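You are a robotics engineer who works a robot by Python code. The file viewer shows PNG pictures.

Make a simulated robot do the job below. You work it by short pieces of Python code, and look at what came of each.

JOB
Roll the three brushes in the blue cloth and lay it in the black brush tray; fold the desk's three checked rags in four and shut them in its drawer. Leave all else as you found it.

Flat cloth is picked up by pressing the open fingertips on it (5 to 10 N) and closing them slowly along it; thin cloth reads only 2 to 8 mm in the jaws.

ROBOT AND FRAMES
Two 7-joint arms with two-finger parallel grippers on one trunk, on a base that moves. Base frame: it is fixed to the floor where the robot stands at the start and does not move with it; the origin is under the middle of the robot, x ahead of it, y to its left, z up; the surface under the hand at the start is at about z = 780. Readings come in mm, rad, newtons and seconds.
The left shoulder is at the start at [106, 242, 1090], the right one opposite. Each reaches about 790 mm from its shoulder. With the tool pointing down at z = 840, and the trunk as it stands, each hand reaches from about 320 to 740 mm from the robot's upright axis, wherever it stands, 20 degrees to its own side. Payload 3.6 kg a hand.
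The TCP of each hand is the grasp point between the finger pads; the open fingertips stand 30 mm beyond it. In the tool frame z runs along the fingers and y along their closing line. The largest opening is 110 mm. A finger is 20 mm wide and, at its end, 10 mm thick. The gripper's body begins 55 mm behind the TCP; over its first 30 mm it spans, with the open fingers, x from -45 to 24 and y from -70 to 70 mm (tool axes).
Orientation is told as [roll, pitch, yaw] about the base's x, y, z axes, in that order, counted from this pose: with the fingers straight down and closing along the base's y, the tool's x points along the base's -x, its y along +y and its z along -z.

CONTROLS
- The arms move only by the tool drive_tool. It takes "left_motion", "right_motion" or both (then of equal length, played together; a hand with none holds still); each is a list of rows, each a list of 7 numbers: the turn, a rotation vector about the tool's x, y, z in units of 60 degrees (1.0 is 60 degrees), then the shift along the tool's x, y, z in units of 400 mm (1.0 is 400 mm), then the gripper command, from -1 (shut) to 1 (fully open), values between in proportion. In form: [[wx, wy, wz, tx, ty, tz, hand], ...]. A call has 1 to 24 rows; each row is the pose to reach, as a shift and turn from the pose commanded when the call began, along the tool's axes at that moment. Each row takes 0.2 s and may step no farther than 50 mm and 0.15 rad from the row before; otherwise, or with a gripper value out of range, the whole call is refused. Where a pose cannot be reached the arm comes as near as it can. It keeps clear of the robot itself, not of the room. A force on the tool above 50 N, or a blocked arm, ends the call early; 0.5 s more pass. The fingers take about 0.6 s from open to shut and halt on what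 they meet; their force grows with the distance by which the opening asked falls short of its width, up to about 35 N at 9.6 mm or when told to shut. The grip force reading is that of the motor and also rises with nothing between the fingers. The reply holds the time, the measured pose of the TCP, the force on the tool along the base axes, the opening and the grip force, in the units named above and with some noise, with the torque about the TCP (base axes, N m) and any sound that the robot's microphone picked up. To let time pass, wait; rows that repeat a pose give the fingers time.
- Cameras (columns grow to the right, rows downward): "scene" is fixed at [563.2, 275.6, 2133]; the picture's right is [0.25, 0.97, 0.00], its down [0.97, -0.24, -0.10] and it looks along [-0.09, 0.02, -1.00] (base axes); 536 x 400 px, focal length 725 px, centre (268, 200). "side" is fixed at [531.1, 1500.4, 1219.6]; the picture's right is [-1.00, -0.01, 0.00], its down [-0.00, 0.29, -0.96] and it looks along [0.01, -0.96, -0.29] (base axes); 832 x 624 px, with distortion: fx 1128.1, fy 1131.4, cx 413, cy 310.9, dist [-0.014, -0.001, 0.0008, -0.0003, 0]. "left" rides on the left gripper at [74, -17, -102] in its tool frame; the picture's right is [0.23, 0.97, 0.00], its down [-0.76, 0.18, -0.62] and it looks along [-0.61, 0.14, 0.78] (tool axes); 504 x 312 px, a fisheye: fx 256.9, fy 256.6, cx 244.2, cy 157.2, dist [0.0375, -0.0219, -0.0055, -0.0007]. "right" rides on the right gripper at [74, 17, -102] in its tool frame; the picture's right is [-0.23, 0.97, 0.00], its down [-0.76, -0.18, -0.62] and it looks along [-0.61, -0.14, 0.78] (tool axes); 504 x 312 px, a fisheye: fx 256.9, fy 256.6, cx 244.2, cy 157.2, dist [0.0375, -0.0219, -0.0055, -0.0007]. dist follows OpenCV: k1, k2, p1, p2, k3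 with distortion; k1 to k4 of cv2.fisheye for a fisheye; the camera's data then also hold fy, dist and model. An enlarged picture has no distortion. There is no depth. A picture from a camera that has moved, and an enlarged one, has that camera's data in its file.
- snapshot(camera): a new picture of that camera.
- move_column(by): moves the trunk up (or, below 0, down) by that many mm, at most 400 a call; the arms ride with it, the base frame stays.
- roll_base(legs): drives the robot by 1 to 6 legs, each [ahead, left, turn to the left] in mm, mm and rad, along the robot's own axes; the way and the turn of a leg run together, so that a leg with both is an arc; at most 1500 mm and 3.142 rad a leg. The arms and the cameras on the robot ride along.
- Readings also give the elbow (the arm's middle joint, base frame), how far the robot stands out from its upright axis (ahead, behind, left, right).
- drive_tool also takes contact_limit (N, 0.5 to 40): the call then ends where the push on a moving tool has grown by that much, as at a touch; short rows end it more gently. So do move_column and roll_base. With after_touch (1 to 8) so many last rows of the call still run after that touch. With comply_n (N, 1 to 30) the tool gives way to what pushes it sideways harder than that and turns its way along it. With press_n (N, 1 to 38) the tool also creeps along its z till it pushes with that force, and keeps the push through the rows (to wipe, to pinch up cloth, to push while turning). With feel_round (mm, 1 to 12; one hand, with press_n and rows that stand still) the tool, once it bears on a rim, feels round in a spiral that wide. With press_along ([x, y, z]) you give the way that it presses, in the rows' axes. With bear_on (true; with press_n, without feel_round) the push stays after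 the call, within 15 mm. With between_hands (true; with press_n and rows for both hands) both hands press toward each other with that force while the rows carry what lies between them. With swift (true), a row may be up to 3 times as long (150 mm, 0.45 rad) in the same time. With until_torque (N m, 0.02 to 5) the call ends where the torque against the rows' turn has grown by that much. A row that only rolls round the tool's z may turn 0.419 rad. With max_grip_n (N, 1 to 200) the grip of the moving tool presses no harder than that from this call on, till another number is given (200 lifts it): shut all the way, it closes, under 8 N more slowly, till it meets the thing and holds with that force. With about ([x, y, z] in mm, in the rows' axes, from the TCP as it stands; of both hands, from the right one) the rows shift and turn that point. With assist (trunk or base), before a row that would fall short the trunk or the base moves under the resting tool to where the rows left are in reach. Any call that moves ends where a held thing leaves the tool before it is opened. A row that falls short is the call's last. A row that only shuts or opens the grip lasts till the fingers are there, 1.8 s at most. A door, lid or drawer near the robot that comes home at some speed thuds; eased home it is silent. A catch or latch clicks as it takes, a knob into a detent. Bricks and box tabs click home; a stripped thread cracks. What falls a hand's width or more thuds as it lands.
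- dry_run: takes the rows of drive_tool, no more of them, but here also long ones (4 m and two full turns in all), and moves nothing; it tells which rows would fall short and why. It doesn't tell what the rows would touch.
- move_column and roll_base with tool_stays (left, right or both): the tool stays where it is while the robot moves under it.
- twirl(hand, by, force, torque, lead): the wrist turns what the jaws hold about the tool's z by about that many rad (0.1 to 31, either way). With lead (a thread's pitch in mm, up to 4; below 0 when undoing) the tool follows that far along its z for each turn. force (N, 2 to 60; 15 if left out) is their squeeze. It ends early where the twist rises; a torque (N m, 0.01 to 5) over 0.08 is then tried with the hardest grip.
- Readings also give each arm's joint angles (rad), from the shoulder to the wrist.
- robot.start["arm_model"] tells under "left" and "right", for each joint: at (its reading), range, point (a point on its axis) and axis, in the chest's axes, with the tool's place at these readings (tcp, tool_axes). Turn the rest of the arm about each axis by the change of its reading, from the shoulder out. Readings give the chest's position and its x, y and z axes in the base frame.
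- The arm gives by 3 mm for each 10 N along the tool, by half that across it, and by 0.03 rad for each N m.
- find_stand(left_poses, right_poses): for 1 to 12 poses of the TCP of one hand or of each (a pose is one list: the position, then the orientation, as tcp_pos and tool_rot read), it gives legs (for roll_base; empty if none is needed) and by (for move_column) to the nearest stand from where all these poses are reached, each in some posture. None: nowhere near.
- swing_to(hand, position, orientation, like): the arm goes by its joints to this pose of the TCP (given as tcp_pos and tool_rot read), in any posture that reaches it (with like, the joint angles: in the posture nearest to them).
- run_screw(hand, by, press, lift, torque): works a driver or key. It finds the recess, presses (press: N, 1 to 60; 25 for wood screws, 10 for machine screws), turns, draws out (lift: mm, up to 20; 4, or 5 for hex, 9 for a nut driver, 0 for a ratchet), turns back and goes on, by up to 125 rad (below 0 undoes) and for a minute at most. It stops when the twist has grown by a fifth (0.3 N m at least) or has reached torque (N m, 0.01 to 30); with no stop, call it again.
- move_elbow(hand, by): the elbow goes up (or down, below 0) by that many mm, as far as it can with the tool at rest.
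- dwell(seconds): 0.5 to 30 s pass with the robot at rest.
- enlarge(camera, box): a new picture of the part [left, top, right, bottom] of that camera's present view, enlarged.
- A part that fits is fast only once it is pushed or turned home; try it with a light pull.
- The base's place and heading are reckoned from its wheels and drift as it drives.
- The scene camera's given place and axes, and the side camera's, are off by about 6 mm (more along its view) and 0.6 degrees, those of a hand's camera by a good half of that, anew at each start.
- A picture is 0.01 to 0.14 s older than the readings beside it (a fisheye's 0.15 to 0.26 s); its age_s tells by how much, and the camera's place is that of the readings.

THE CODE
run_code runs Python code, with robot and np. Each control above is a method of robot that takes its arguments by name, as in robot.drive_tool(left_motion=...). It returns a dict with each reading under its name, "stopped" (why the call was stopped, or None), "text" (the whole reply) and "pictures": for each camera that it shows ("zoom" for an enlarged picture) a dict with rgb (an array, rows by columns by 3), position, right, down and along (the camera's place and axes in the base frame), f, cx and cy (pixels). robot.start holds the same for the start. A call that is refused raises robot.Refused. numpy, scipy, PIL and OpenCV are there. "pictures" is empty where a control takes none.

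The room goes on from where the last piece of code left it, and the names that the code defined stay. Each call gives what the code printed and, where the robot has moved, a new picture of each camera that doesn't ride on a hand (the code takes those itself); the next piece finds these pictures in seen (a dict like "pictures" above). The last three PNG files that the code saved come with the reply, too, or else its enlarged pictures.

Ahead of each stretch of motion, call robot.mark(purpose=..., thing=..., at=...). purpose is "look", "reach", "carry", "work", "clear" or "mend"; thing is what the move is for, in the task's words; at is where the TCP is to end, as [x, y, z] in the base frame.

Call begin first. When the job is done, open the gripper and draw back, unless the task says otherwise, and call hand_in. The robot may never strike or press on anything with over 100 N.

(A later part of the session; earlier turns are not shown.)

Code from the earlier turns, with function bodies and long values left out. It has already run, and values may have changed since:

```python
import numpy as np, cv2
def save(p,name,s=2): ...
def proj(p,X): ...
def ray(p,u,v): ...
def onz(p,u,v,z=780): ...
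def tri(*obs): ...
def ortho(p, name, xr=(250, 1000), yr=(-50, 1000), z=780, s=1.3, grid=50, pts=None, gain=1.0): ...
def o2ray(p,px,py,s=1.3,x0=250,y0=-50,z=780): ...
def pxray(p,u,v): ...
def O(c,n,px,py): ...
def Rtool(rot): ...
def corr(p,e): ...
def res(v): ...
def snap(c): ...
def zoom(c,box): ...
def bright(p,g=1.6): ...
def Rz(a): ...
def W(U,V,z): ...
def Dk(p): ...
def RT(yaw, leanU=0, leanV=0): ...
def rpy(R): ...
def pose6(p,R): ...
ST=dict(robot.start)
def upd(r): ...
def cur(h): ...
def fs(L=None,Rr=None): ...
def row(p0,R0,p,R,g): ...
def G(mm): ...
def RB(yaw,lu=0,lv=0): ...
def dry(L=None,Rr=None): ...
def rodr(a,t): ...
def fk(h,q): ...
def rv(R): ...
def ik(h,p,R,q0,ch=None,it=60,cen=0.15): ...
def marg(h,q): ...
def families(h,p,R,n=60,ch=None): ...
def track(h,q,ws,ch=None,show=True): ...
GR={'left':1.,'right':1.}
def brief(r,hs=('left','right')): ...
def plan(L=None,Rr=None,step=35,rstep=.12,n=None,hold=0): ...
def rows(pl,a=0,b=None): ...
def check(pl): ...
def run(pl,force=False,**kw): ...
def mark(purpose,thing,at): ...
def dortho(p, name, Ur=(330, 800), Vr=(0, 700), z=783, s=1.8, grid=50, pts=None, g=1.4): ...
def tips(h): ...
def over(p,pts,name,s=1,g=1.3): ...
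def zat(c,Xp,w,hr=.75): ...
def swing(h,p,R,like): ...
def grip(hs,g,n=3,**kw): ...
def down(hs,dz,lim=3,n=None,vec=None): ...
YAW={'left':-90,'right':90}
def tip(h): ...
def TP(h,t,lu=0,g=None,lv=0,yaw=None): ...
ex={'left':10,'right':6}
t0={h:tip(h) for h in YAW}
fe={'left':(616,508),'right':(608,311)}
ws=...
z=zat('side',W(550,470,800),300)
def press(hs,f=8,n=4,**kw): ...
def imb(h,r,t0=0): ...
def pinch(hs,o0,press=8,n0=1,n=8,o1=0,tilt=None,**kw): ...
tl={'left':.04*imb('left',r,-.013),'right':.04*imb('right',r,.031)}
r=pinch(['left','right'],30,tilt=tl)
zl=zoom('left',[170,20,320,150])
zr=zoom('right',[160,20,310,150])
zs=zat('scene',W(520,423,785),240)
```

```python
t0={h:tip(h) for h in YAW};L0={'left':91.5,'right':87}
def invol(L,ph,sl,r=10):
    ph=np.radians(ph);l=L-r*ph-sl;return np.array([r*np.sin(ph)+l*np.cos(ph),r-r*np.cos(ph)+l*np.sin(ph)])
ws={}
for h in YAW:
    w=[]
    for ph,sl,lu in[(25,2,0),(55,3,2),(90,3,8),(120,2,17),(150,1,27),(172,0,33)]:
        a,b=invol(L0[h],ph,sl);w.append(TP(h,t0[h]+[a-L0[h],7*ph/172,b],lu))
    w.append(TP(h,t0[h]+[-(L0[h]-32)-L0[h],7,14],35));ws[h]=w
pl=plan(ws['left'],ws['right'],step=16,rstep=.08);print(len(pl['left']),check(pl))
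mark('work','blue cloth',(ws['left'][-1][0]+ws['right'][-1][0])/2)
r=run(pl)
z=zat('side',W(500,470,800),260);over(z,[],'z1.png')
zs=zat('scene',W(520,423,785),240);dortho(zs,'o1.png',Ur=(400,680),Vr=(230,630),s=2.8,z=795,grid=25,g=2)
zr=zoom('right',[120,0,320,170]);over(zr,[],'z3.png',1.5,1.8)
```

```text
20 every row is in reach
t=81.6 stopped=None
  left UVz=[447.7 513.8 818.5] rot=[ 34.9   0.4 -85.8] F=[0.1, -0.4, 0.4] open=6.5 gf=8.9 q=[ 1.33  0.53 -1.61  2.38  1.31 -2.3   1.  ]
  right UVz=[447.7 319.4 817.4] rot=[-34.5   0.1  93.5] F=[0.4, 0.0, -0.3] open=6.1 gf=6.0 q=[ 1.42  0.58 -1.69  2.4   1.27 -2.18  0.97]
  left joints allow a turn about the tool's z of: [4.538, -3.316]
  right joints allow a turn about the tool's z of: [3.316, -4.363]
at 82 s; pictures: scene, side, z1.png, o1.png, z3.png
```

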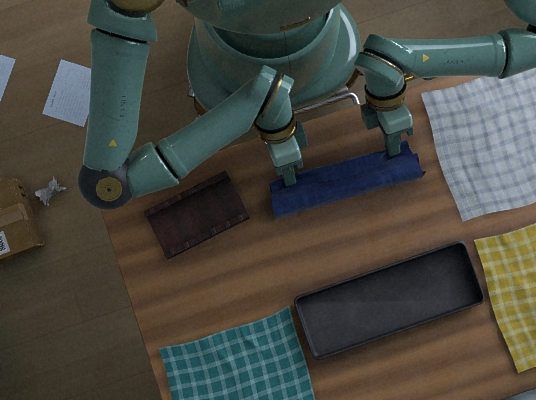

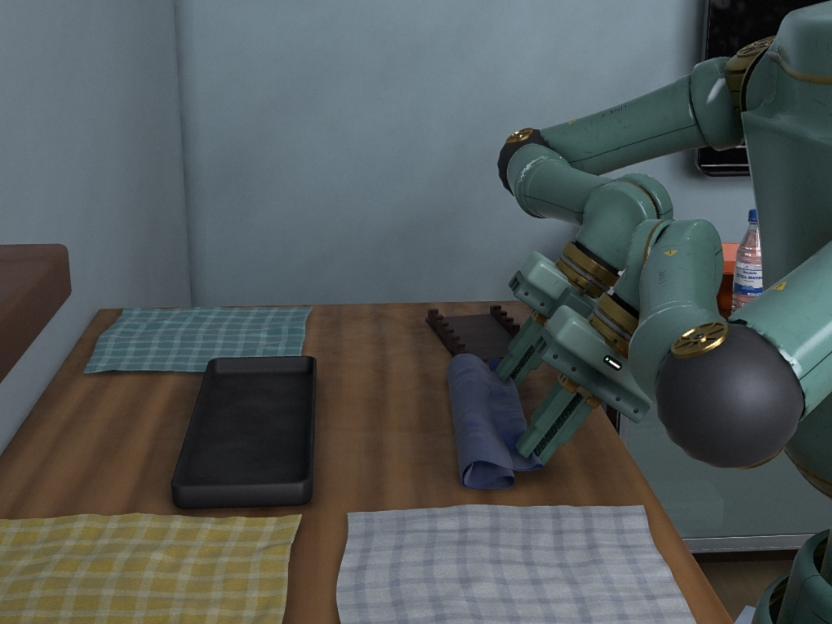

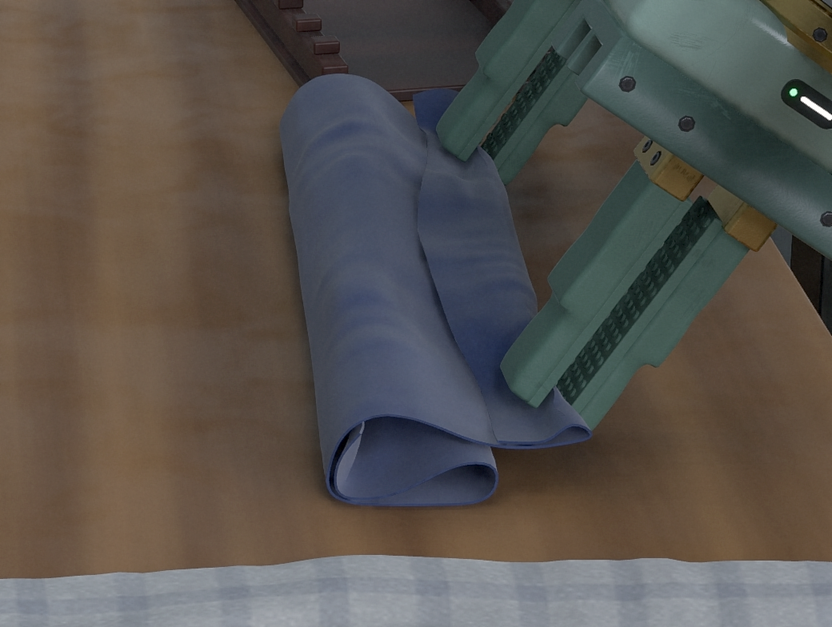

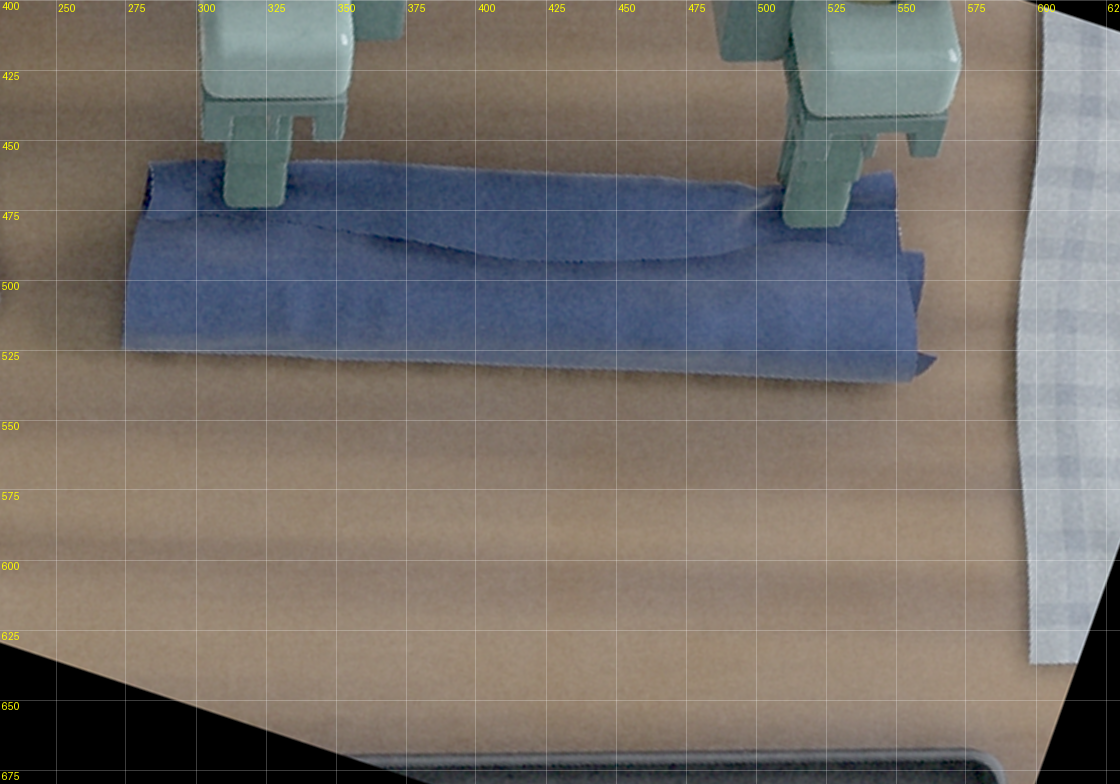

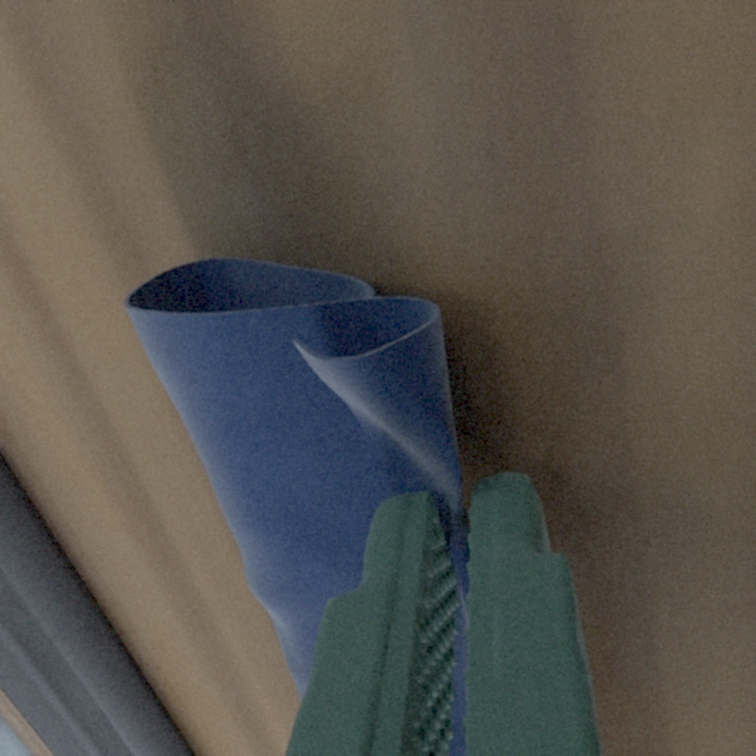

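```python
mark('clear','blue cloth',W(440,415,850))
grip(['left','right'],G(15),n=1)
t0={h:tip(h) for h in YAW}
gv={'left':488,'right':348}
ws={h:[TP(h,t0[h]+[-14,0,1],33,G(16)),TP(h,t0[h]+[-32,0,10],28,G(22)),TP(h,[450,(t0[h][1]+gv[h])/2,830],15,G(50))] for h in YAW}
r=run(plan(ws['left'],ws['right'],step=14,rstep=.1))
z=zat('side',W(490,470,800),260);over(z,[],'z1.png')
zs=zat('scene',W(520,423,785),240);dortho(zs,'o1.png',Ur=(400,680),Vr=(230,630),s=2.8,z=795,grid=25,g=2)
pr=snap('right');over(pr,[],'o2.png',2,1.7)
```

```text
t=82.3 stopped=None
  left UVz=[446.8 513.9 817.7] rot=[ 34.9   0.4 -85.8] F=[0.0, -0.4, 0.0] open=15.1 gf=0.0 q=[ 1.33  0.53 -1.61  2.38  1.31 -2.3   1.  ]
  right UVz=[448.1 319.5 816.9] rot=[-34.5   0.1  93.5] F=[0.3, -0.2, -0.4] open=15.1 gf=0.0 q=[ 1.41  0.58 -1.69  2.4   1.27 -2.17  0.97]
  left_mean force: [0.12, -0.35, 0.16]
  right_mean force: [0.27, -0.14, -0.3]
  left joints allow a turn about the tool's z of: [4.538, -3.316]
  right joints allow a turn about the tool's z of: [3.316, -4.363]
t=85.0 stopped=None
  left UVz=[442.5 500.6 859.3] rot=[ 15.   -0.3 -86.1] F=[0.0, -0.1, -0.1] open=49.7 gf=0.1 q=[ 1.49  0.5  -1.43  2.27  1.86 -2.22  0.91]
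  right UVz=[441.7 332.4 858.1] rot=[-15.1  -0.2  94. ] F=[0.1, -0.2, -0.6] open=50.0 gf=0.2 q=[ 1.56  0.55 -1.51  2.3   1.81 -2.09  0.84]
  left joints allow a turn about the tool's z of: [4.189, -2.094]
  right joints allow a turn about the tool's z of: [2.094, -4.189]
at 85 s; pictures: scene, side, z1.png, o1.png, o2.png
```

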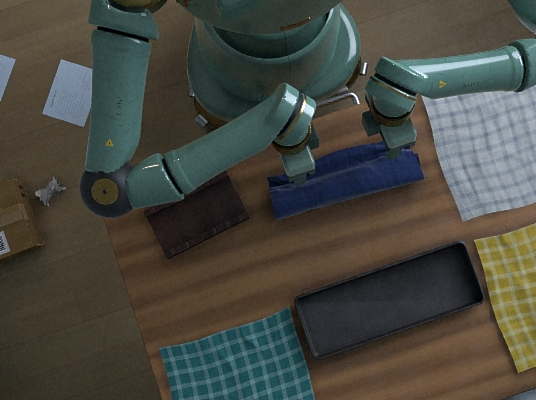

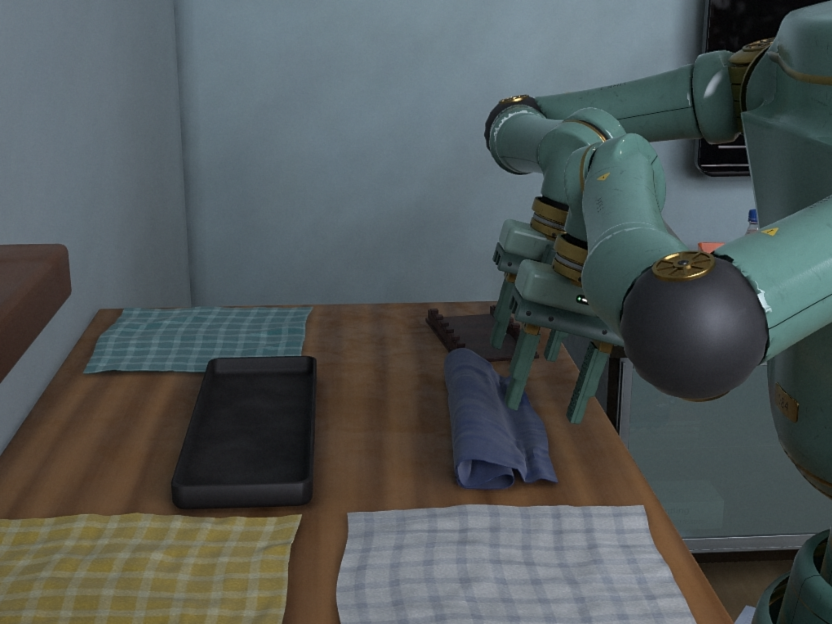

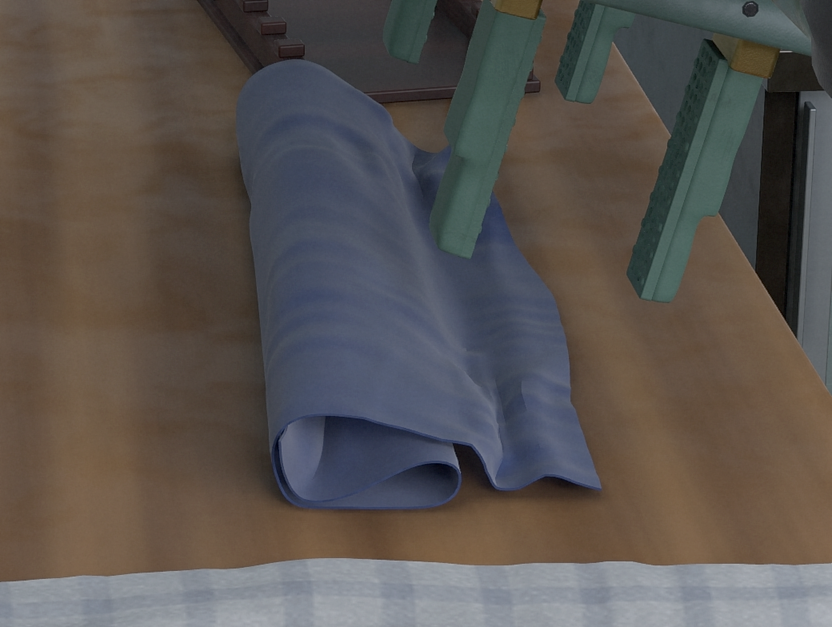

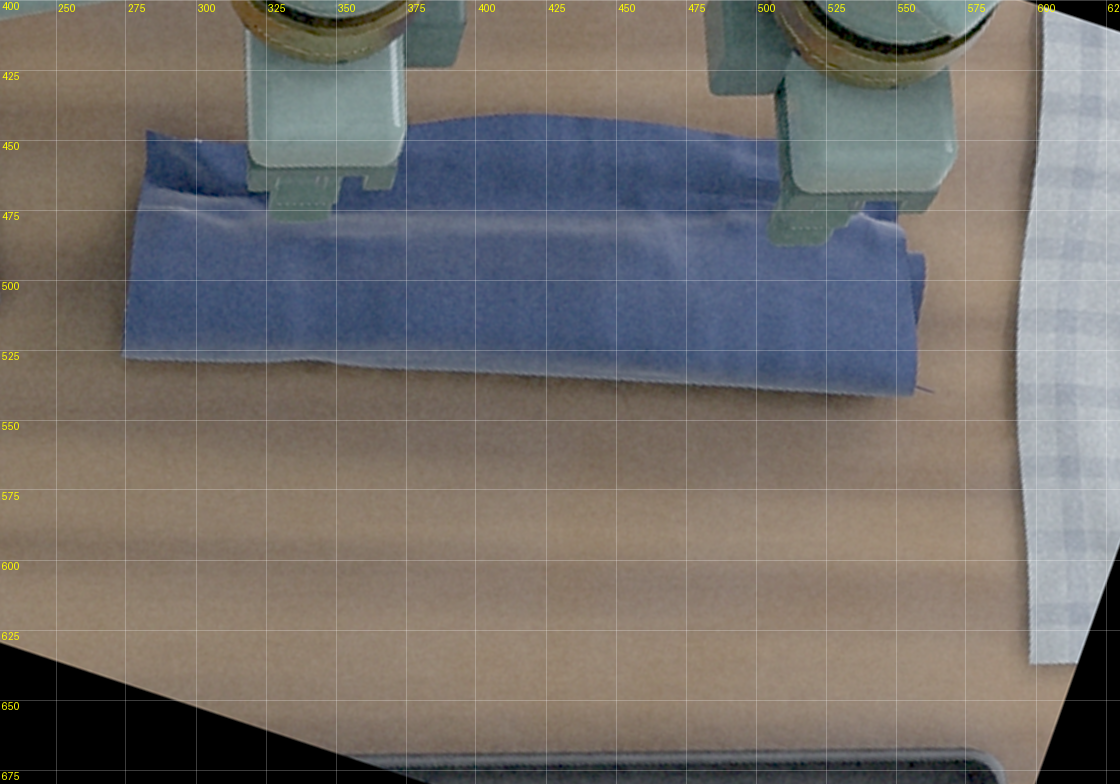

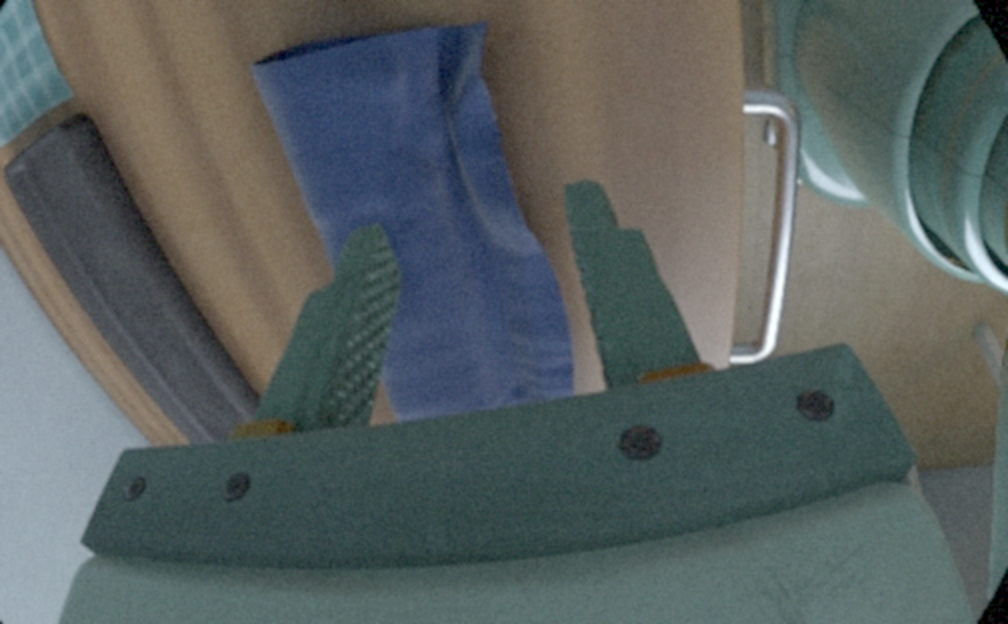

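```python
gp={'left':[508,482,785],'right':[504.5,336,783.5]}
ws={h:[TP(h,[492,gp[h][1],832],4,G(66),yaw=YAW[h]-2),TP(h,[gp[h][0],gp[h][1],815],0,G(68),yaw=YAW[h]-2.9),TP(h,gp[h],0,G(68),yaw=YAW[h]-2.9)] for h in YAW}
mark('reach','rolled brushes',W(506,409,814))
r=run(plan(ws['left'],ws['right'],step=16,rstep=.1))
if r:
    z=zat('side',W(500,470,800),260);over(z,[],'z1.png')
    pr=snap('right');over(pr,[],'o2.png',2,1.7)
```

```text
t=87.3 stopped=None
  left UVz=[508.3 482.9 814.7] rot=[ -0.1   0.  -89.1] F=[0.2, -0.3, 0.1] open=67.7 gf=0.1 q=[ 1.37  0.38 -1.31  1.79  1.94 -2.16  0.46]
  right UVz=[504.7 336.6 813.5] rot=[-0.2  0.4 90.9] F=[0.4, 0.2, -0.2] open=68.0 gf=0.1 q=[ 1.46  0.48 -1.42  1.85  1.93 -2.02  0.49]
  left joints allow a turn about the tool's z of: [3.665, -2.793]
  right joints allow a turn about the tool's z of: [2.618, -3.84]
at 87 s; pictures: scene, side, z1.png, o2.png
```

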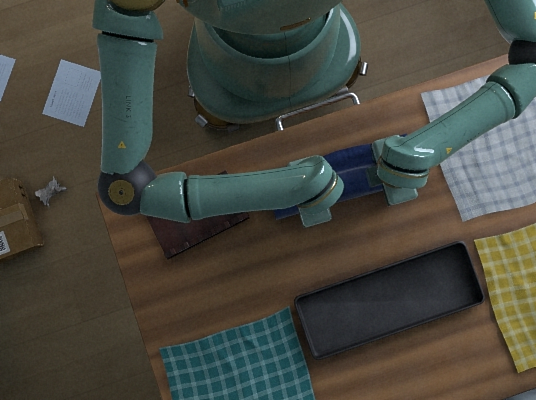

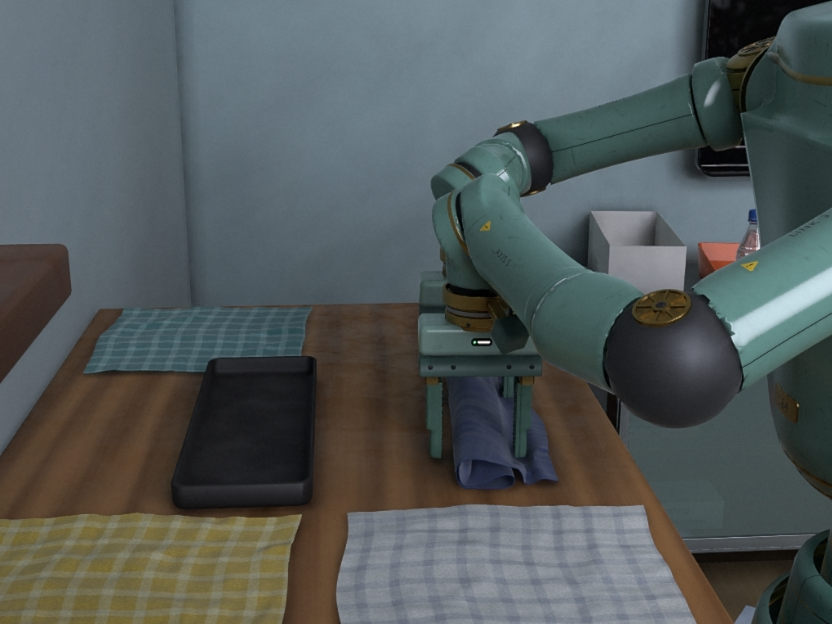

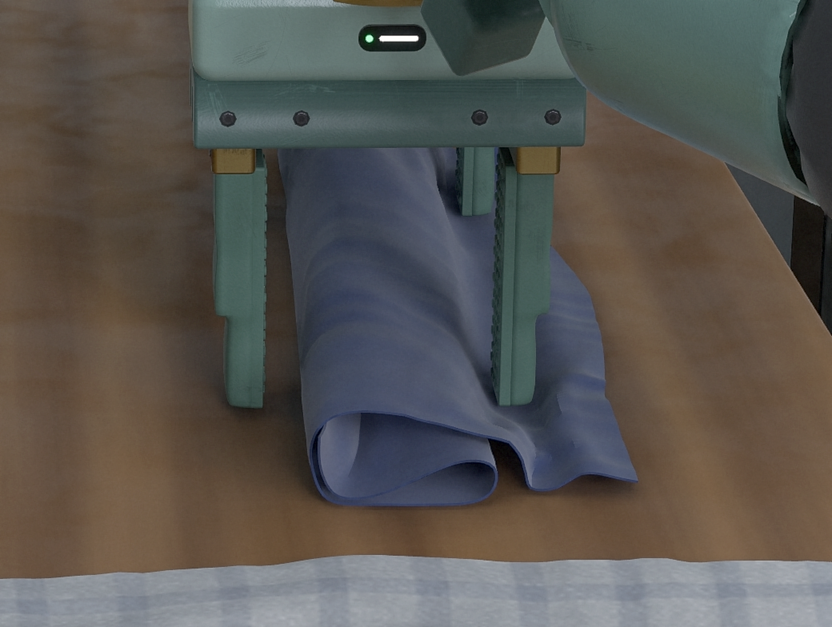

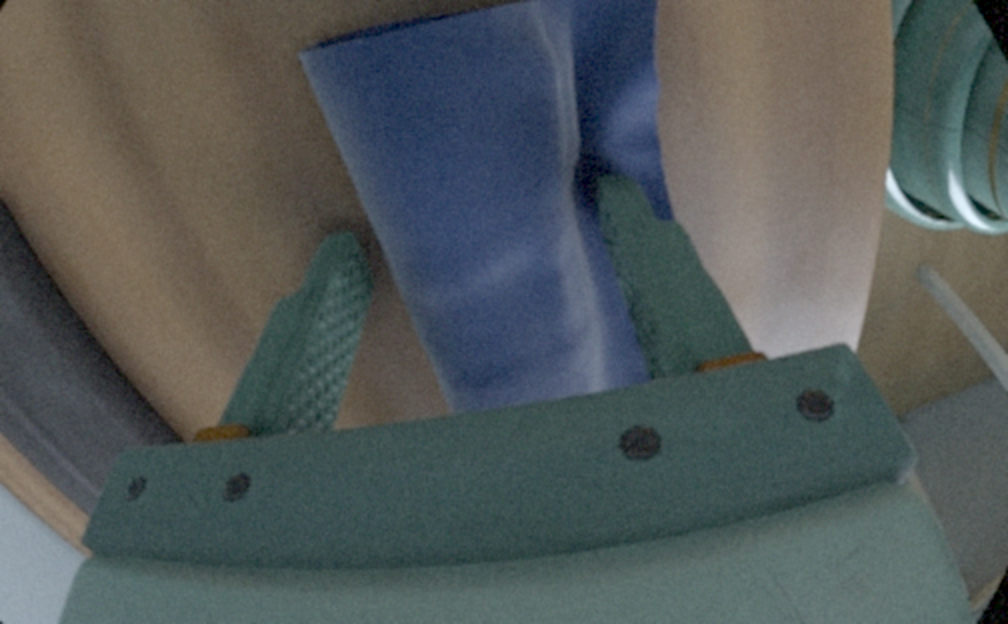

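```python
a={h+'_motion':[[0,0,0,0,0,0,G(o)] for o in(58,48,38,0)] for h in YAW}
r=upd(robot.drive_tool(**a,max_grip_n=12));GR.update(left=-1.,right=-1.);brief(r)
z=zat('side',W(500,470,800),260);over(z,[],'z1.png')
pr=snap('right');over(pr,[],'o2.png',2,1.7)
```

```text
t=91.5 stopped=None
  left UVz=[508.2 482.9 815.1] rot=[ -0.1   0.1 -89.2] F=[0.0, -0.3, 1.5] open=19.4 gf=1.1 q=[ 1.38  0.38 -1.31  1.79  1.94 -2.16  0.46]
  right UVz=[505.2 336.6 814. ] rot=[ 0.   0.1 91.1] F=[-0.4, 0.0, 0.0] open=18.4 gf=0.5 q=[ 1.46  0.48 -1.42  1.85  1.93 -2.02  0.48]
  left_mean force: [-0.06, -0.17, 0.46]
  right_mean force: [0.02, 0.09, -0.03]
  left joints allow a turn about the tool's z of: [3.665, -2.793]
  right joints allow a turn about the tool's z of: [2.618, -3.84]
at 92 s; pictures: scene, side, z1.png, o2.png
```

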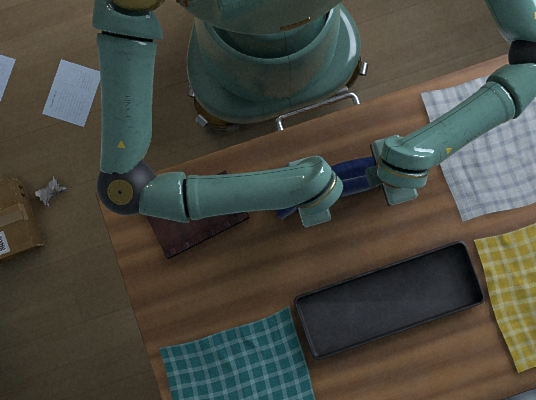

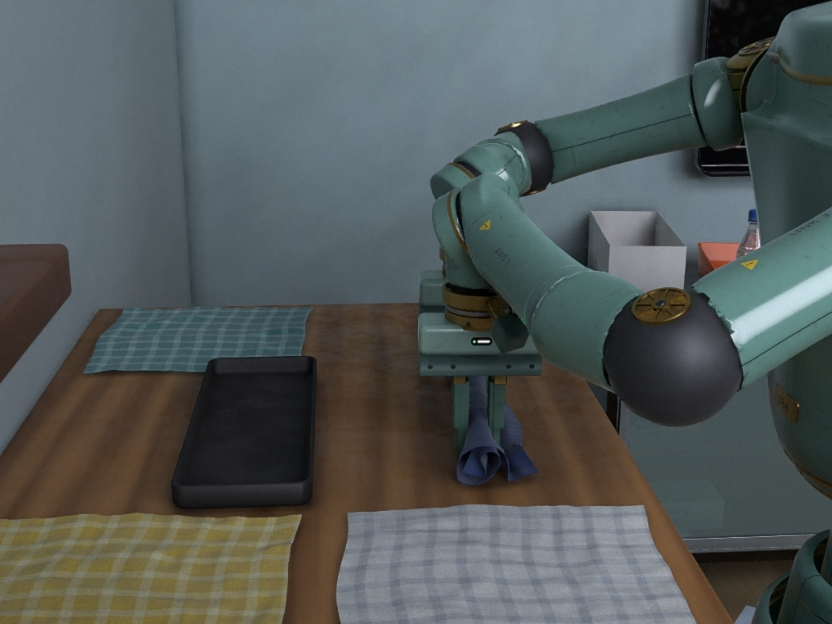

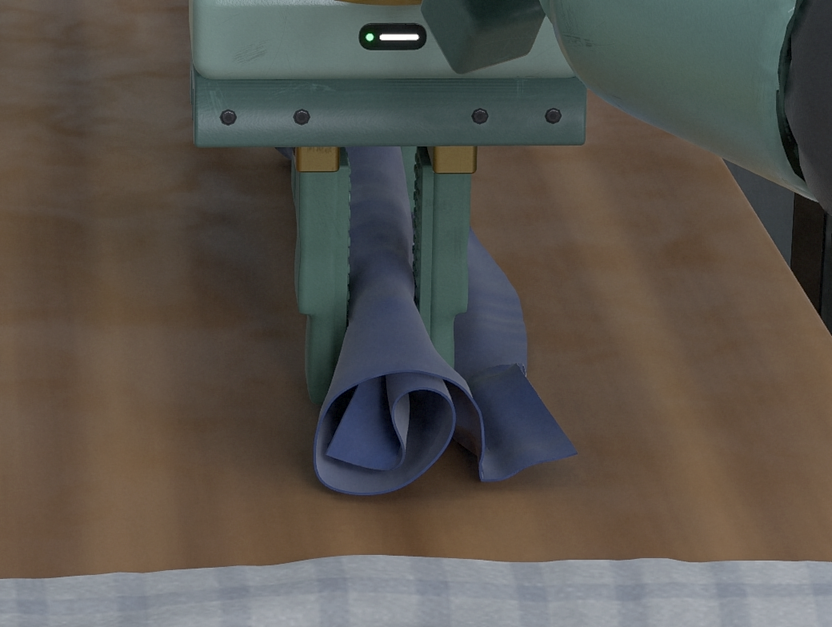

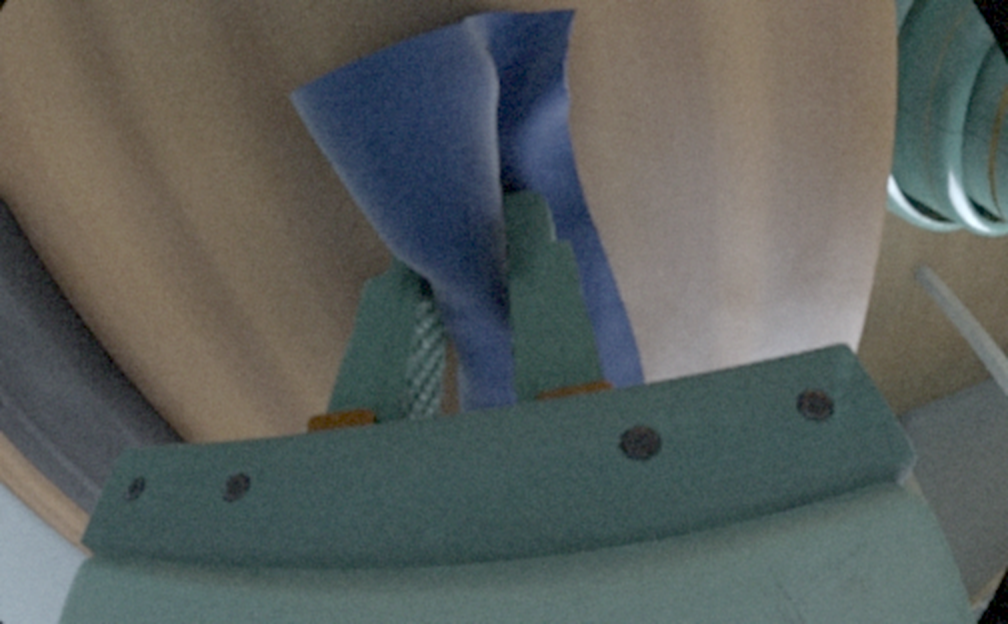

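```python
r=upd(robot.dwell(seconds=.5));brief(r)
t0={h:tip(h) for h in YAW}
mid=(t0['left']+t0['right'])/2
def both(c,lu,dyaw,base=None,yaw0=-2.9):
    # rigid move of the pair: c = place of the middle between the fingertips
    out={}
    for h in YAW:
        off=Rz(np.radians(dyaw))@(t0[h]-mid);out[h]=TP(h,np.array(c)+off,lu,yaw=YAW[h]+yaw0+dyaw)
    return out
seq=[both(mid+[2,0,30],2,0),both([560,412,845],8,1),both([680,416,845],16,2.9),both([738,417,828],20,2.9)]
pl=plan([s['left'] for s in seq],[s['right'] for s in seq],step=25,rstep=.08)
fin=[both([728,417,800],14,2.9),both([716,417,788],6,2.9)]
print(check(plan([s['left'] for s in seq+fin],[s['right'] for s in seq+fin],step=25)))
if min(r['left_finger_force'],r['right_finger_force'])>5:
    mark('carry','rolled brushes',W(716,417,818))
    r=run(pl)
    z=zat('side',W(730,470,810),260);over(z,[],'z1.png',g=1.7)
    pr=snap('right');over(pr,[],'o2.png',2,1.7)
```

```text
t=92.3 stopped=None
  left UVz=[508.5 482.5 815.4] rot=[ -0.2   0.  -89.3] F=[-1.1, -0.2, 2.2] open=16.9 gf=8.6 q=[ 1.38  0.38 -1.31  1.79  1.94 -2.16  0.45]
  right UVz=[504.7 336.3 814.1] rot=[ 0.   0.1 90.8] F=[1.2, -0.2, 1.6] open=15.8 gf=9.7 q=[ 1.46  0.48 -1.42  1.85  1.93 -2.02  0.49]
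  left_mean force: [-0.75, -0.32, 2.32]
  right_mean force: [0.67, 0.37, 1.43]
every row is in reach
t=95.8 stopped=None
  left UVz=[725.3 490.2 857.2] rot=[ 20.3   0.3 -85.9] F=[-0.4, -2.8, -0.7] open=15.8 gf=10.2 q=[ 1.48  0.11 -1.09  1.02  1.36 -1.8  -0.23]
  right UVz=[729.5 345.9 855.1] rot=[-19.9   0.   94. ] F=[0.5, 2.4, 0.0] open=15.5 gf=9.9 q=[ 1.53  0.14 -1.2   0.99  1.44 -1.72 -0.27]
  left joints allow a turn about the tool's z of: [2.793, -3.316]
  right joints allow a turn about the tool's z of: [3.316, -2.618]
at 96 s; pictures: scene, side, z1.png, o2.png
```

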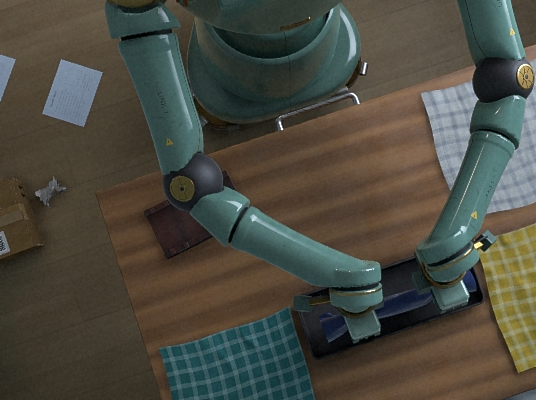

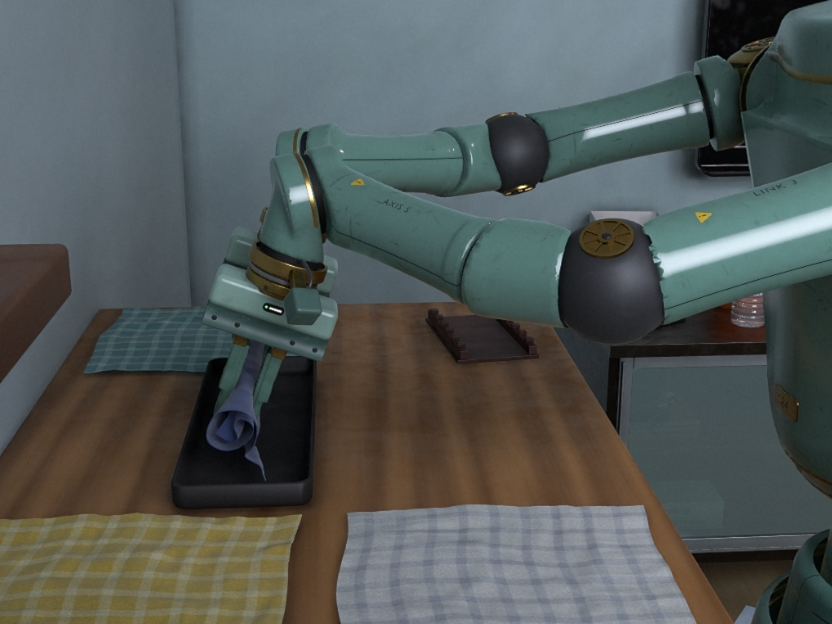

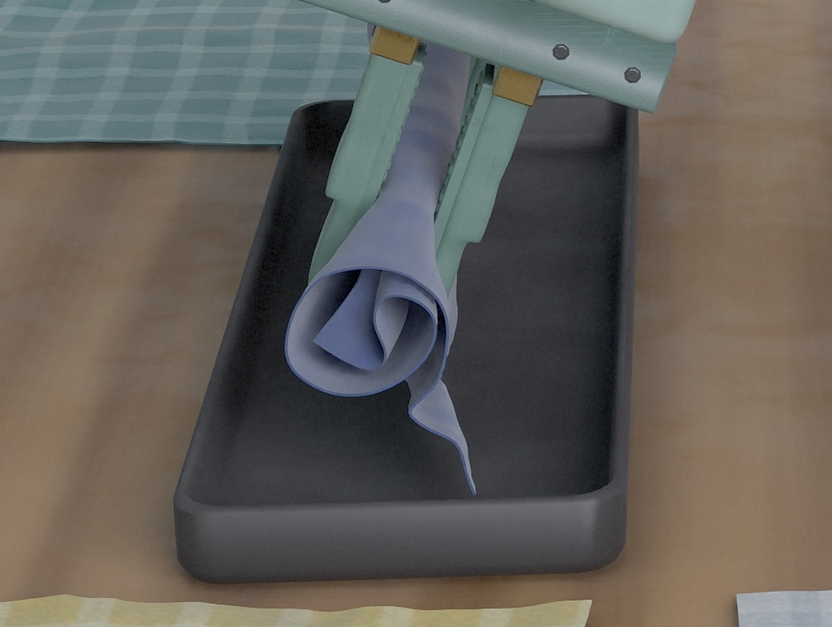

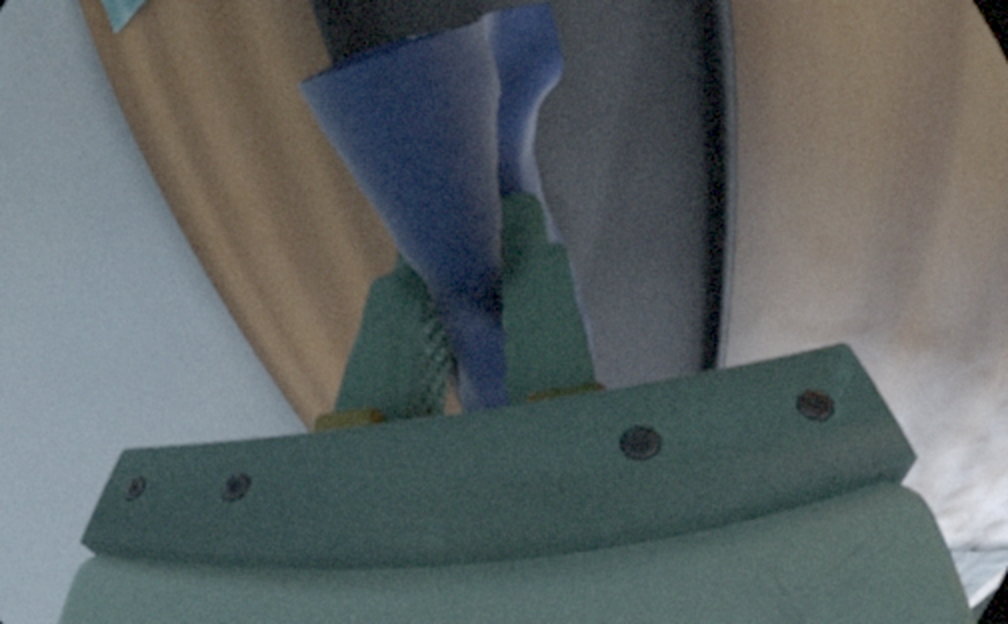

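```python
seq=[both([754,418,817],35,2.9),both([752,418,810],34,2.9),both([737,418,803],27,2.9),both([721,418,797],15,2.9),both([712,418,791],2,2.9)]
pl=plan([s['left'] for s in seq],[s['right'] for s in seq],step=8,rstep=.08);print(len(pl['left']),check(pl))
r=run(pl)
z=zat('side',W(730,470,810),260);over(z,[],'z1.png',g=1.7)
pr=snap('right');over(pr,[],'o2.png',2,1.7);pr=snap('left');over(pr,[],'o3.png',2,1.7)
```

```text
14 every row is in reach
t=103.2 stopped=None
  left UVz=[709.  489.4 821.8] rot=[  1.9  -0.2 -86.3] F=[0.5, -4.9, 0.2] open=15.8 gf=10.0 q=[ 1.55 -0.09 -1.02  0.5   1.54 -1.9  -0.45]
  right UVz=[713.3 345.1 820.4] rot=[-2.2 -0.1 94.2] F=[0.1, 4.7, -0.1] open=15.5 gf=10.8 q=[ 1.58 -0.08 -1.14  0.47  1.63 -1.84 -0.5 ]
  left joints allow a turn about the tool's z of: [2.443, -3.316]
  right joints allow a turn about the tool's z of: [3.491, -2.443]
at 103 s; pictures: scene, side, z1.png, o2.png, o3.png
```

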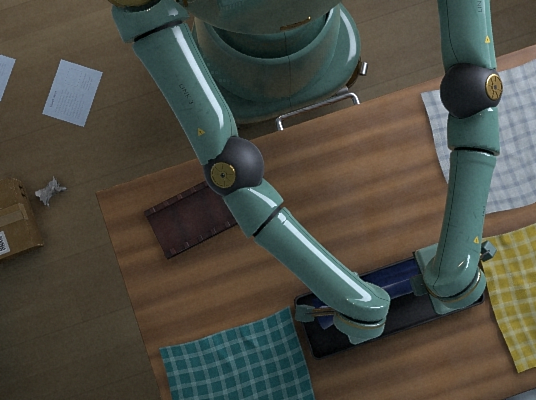

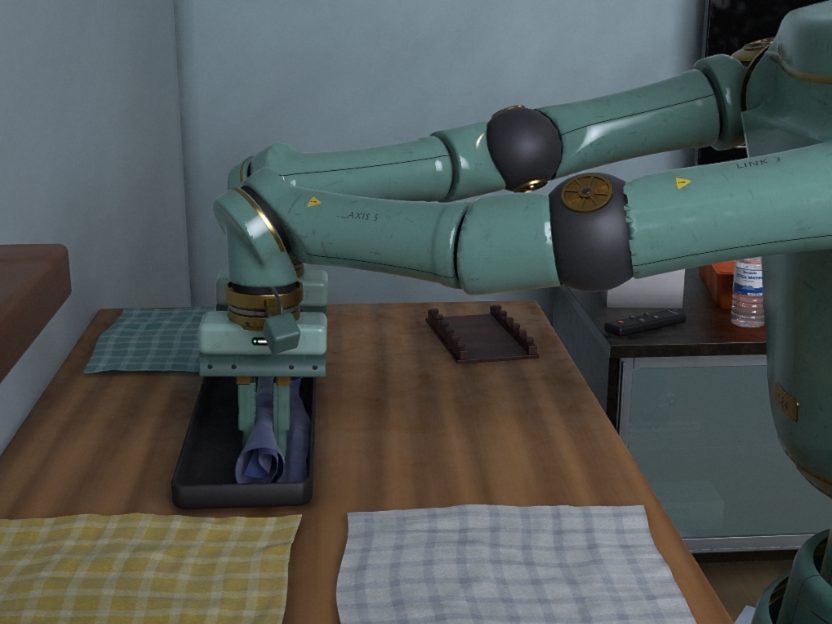

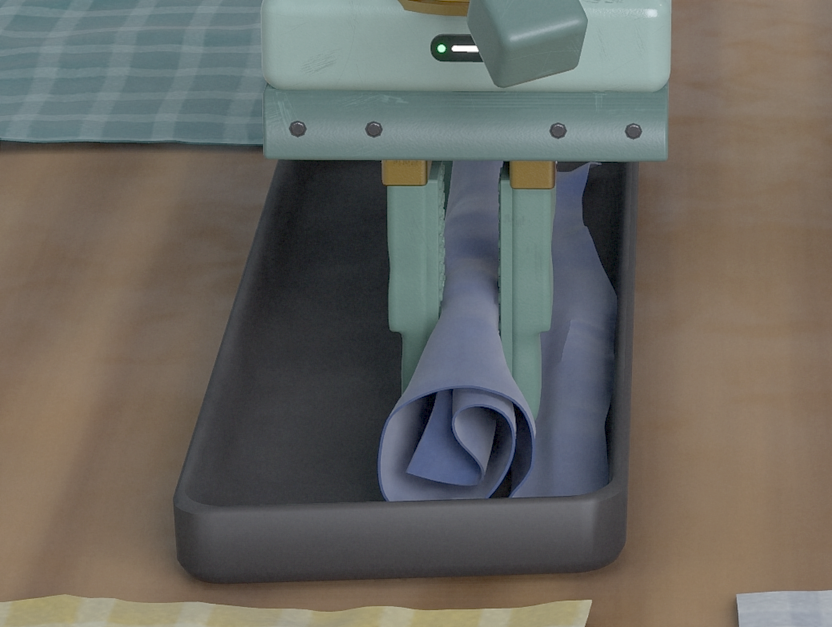

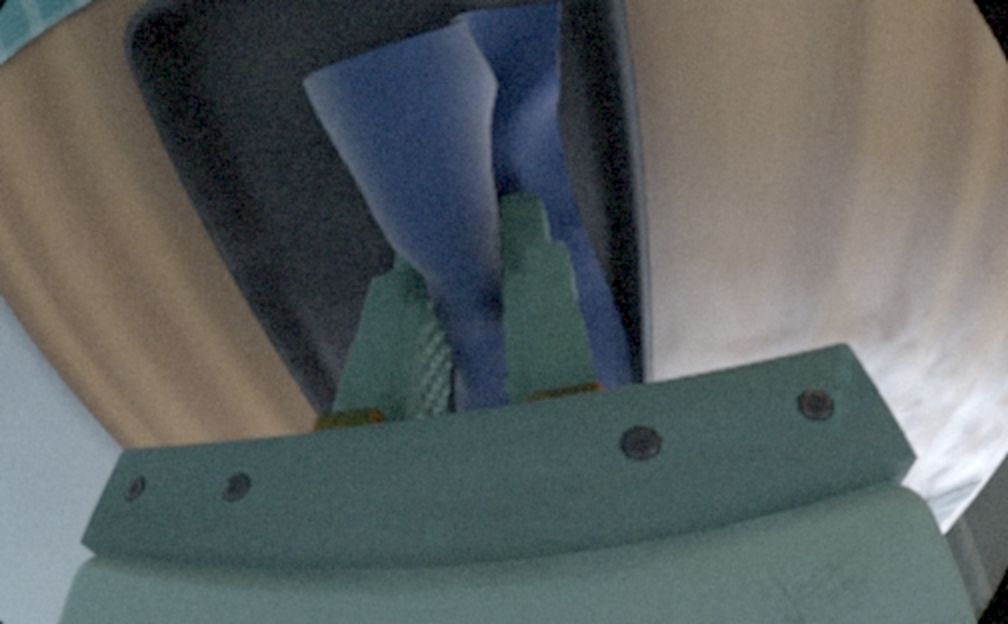

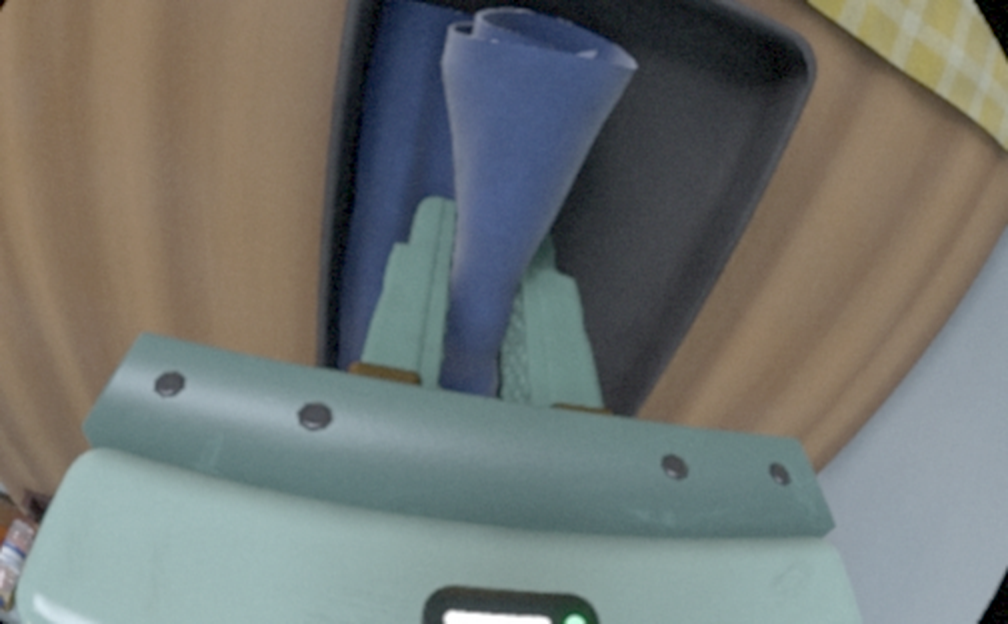

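```python
print(ST['chest position'],ST['chest axes'],ST['trunk travel left (down, up)'])
r=down(['left','right'],10,2.5,n=4)
z=zat('side',W(730,470,810),260);over(z,[],'z1.png',g=1.7)
```

```text
[89.6, 430.7, 1095.4] [[0.9683, 0.063, -0.2419], [-0.0649, 0.9979, 0.0], [0.2414, 0.0157, 0.9703]] [-208.0, 555.0]
t=104.3 stopped=stopped in row 3 (left hand): the force on the tool changed by as much as was asked; the commanded pose now lies on the row's line, as far along as the tool got
  left UVz=[709.  490.  820.6] rot=[  2.   -0.2 -86.2] F=[0.5, -3.9, 0.8] open=15.8 gf=10.9 q=[ 1.54 -0.09 -1.02  0.5   1.54 -1.89 -0.45]
  right UVz=[713.  345.6 819. ] rot=[-2.2  0.  94.2] F=[-0.2, 3.9, 0.3] open=15.5 gf=10.8 q=[ 1.57 -0.08 -1.14  0.47  1.62 -1.83 -0.5 ]
  left joints allow a turn about the tool's z of: [2.443, -3.491]
  right joints allow a turn about the tool's z of: [3.491, -2.443]
  stopped in row 3 (left hand): the force on the tool changed by as much as was asked; the commanded pose now lies on the row's line, as far along as the tool got
at 104 s; pictures: scene, side, z1.png
```

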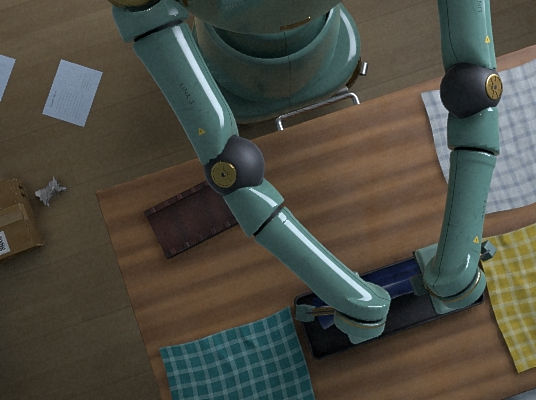

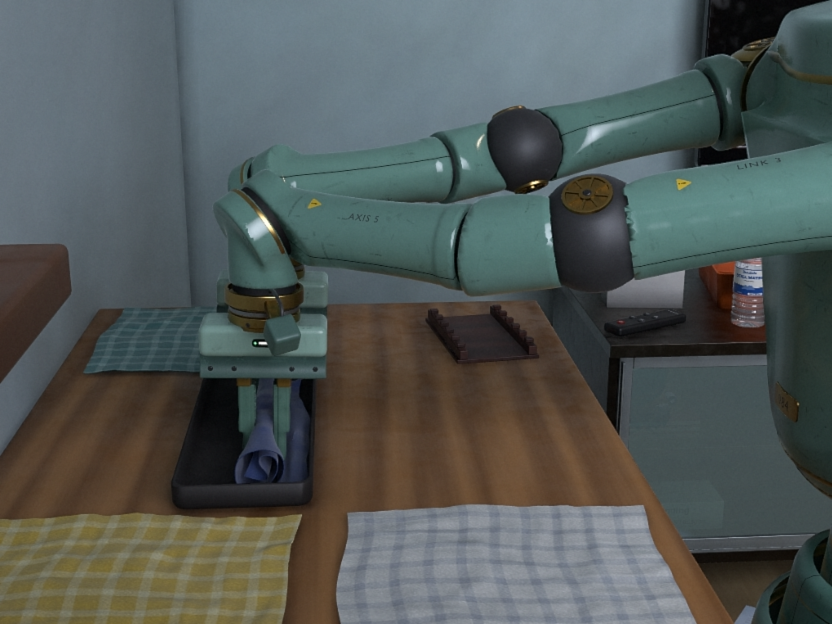

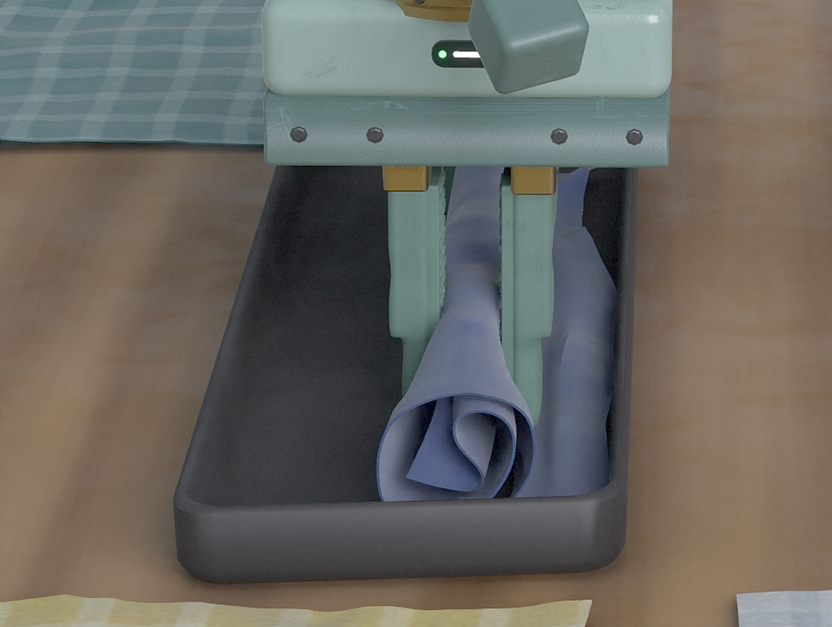

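```python
t0={h:tip(h) for h in YAW};sv={'left':1,'right':-1}
def rel(du,dz,lu,o): return {h:TP(h,t0[h]+[du,-sv[h]*1.0,dz],lu,G(o)) for h in YAW}
seq=[rel(3,.5,2,16),rel(6,1,2,21),rel(10,2,2,28),rel(14,3,2.5,36),rel(18,5,3,44),rel(22,8,4,52),rel(25,12,5,56),rel(27,18,5,56),rel(28,28,6,56),rel(28,42,6,56),rel(24,58,6,56),rel(18,68,6,56)]
pl={h:[s[h] for s in seq] for h in YAW}
mark('clear','rolled brushes',W(728,418,888))
r=run(pl)
z=zat('side',W(730,470,810),260);over(z,[],'z1.png',g=1.7)
pr=snap('right');over(pr,[],'o2.png',2,1.7);pr=snap('left');over(pr,[],'o3.png',2,1.7)
```

```text
NOT RUN: left hand would fall short: row 4, 5, 6, 7, 8 (row 4: the arm is stretched; short by 5.0 mm and 0.0 rad; another posture of the arm reaches the last pose; with assist the robot looks for a place from which the rows are in reach)
right hand would fall short: row 3, 4, 5, 6, 7, 8, 9, 10 (row 3: the arm is stretched; short by 5.0 mm and 0.0 rad; another posture of the arm reaches the last pose; with assist the robot looks for a place from which the rows are in reach)
at 104 s; pictures: scene, side, z1.png, o2.png, o3.png
```

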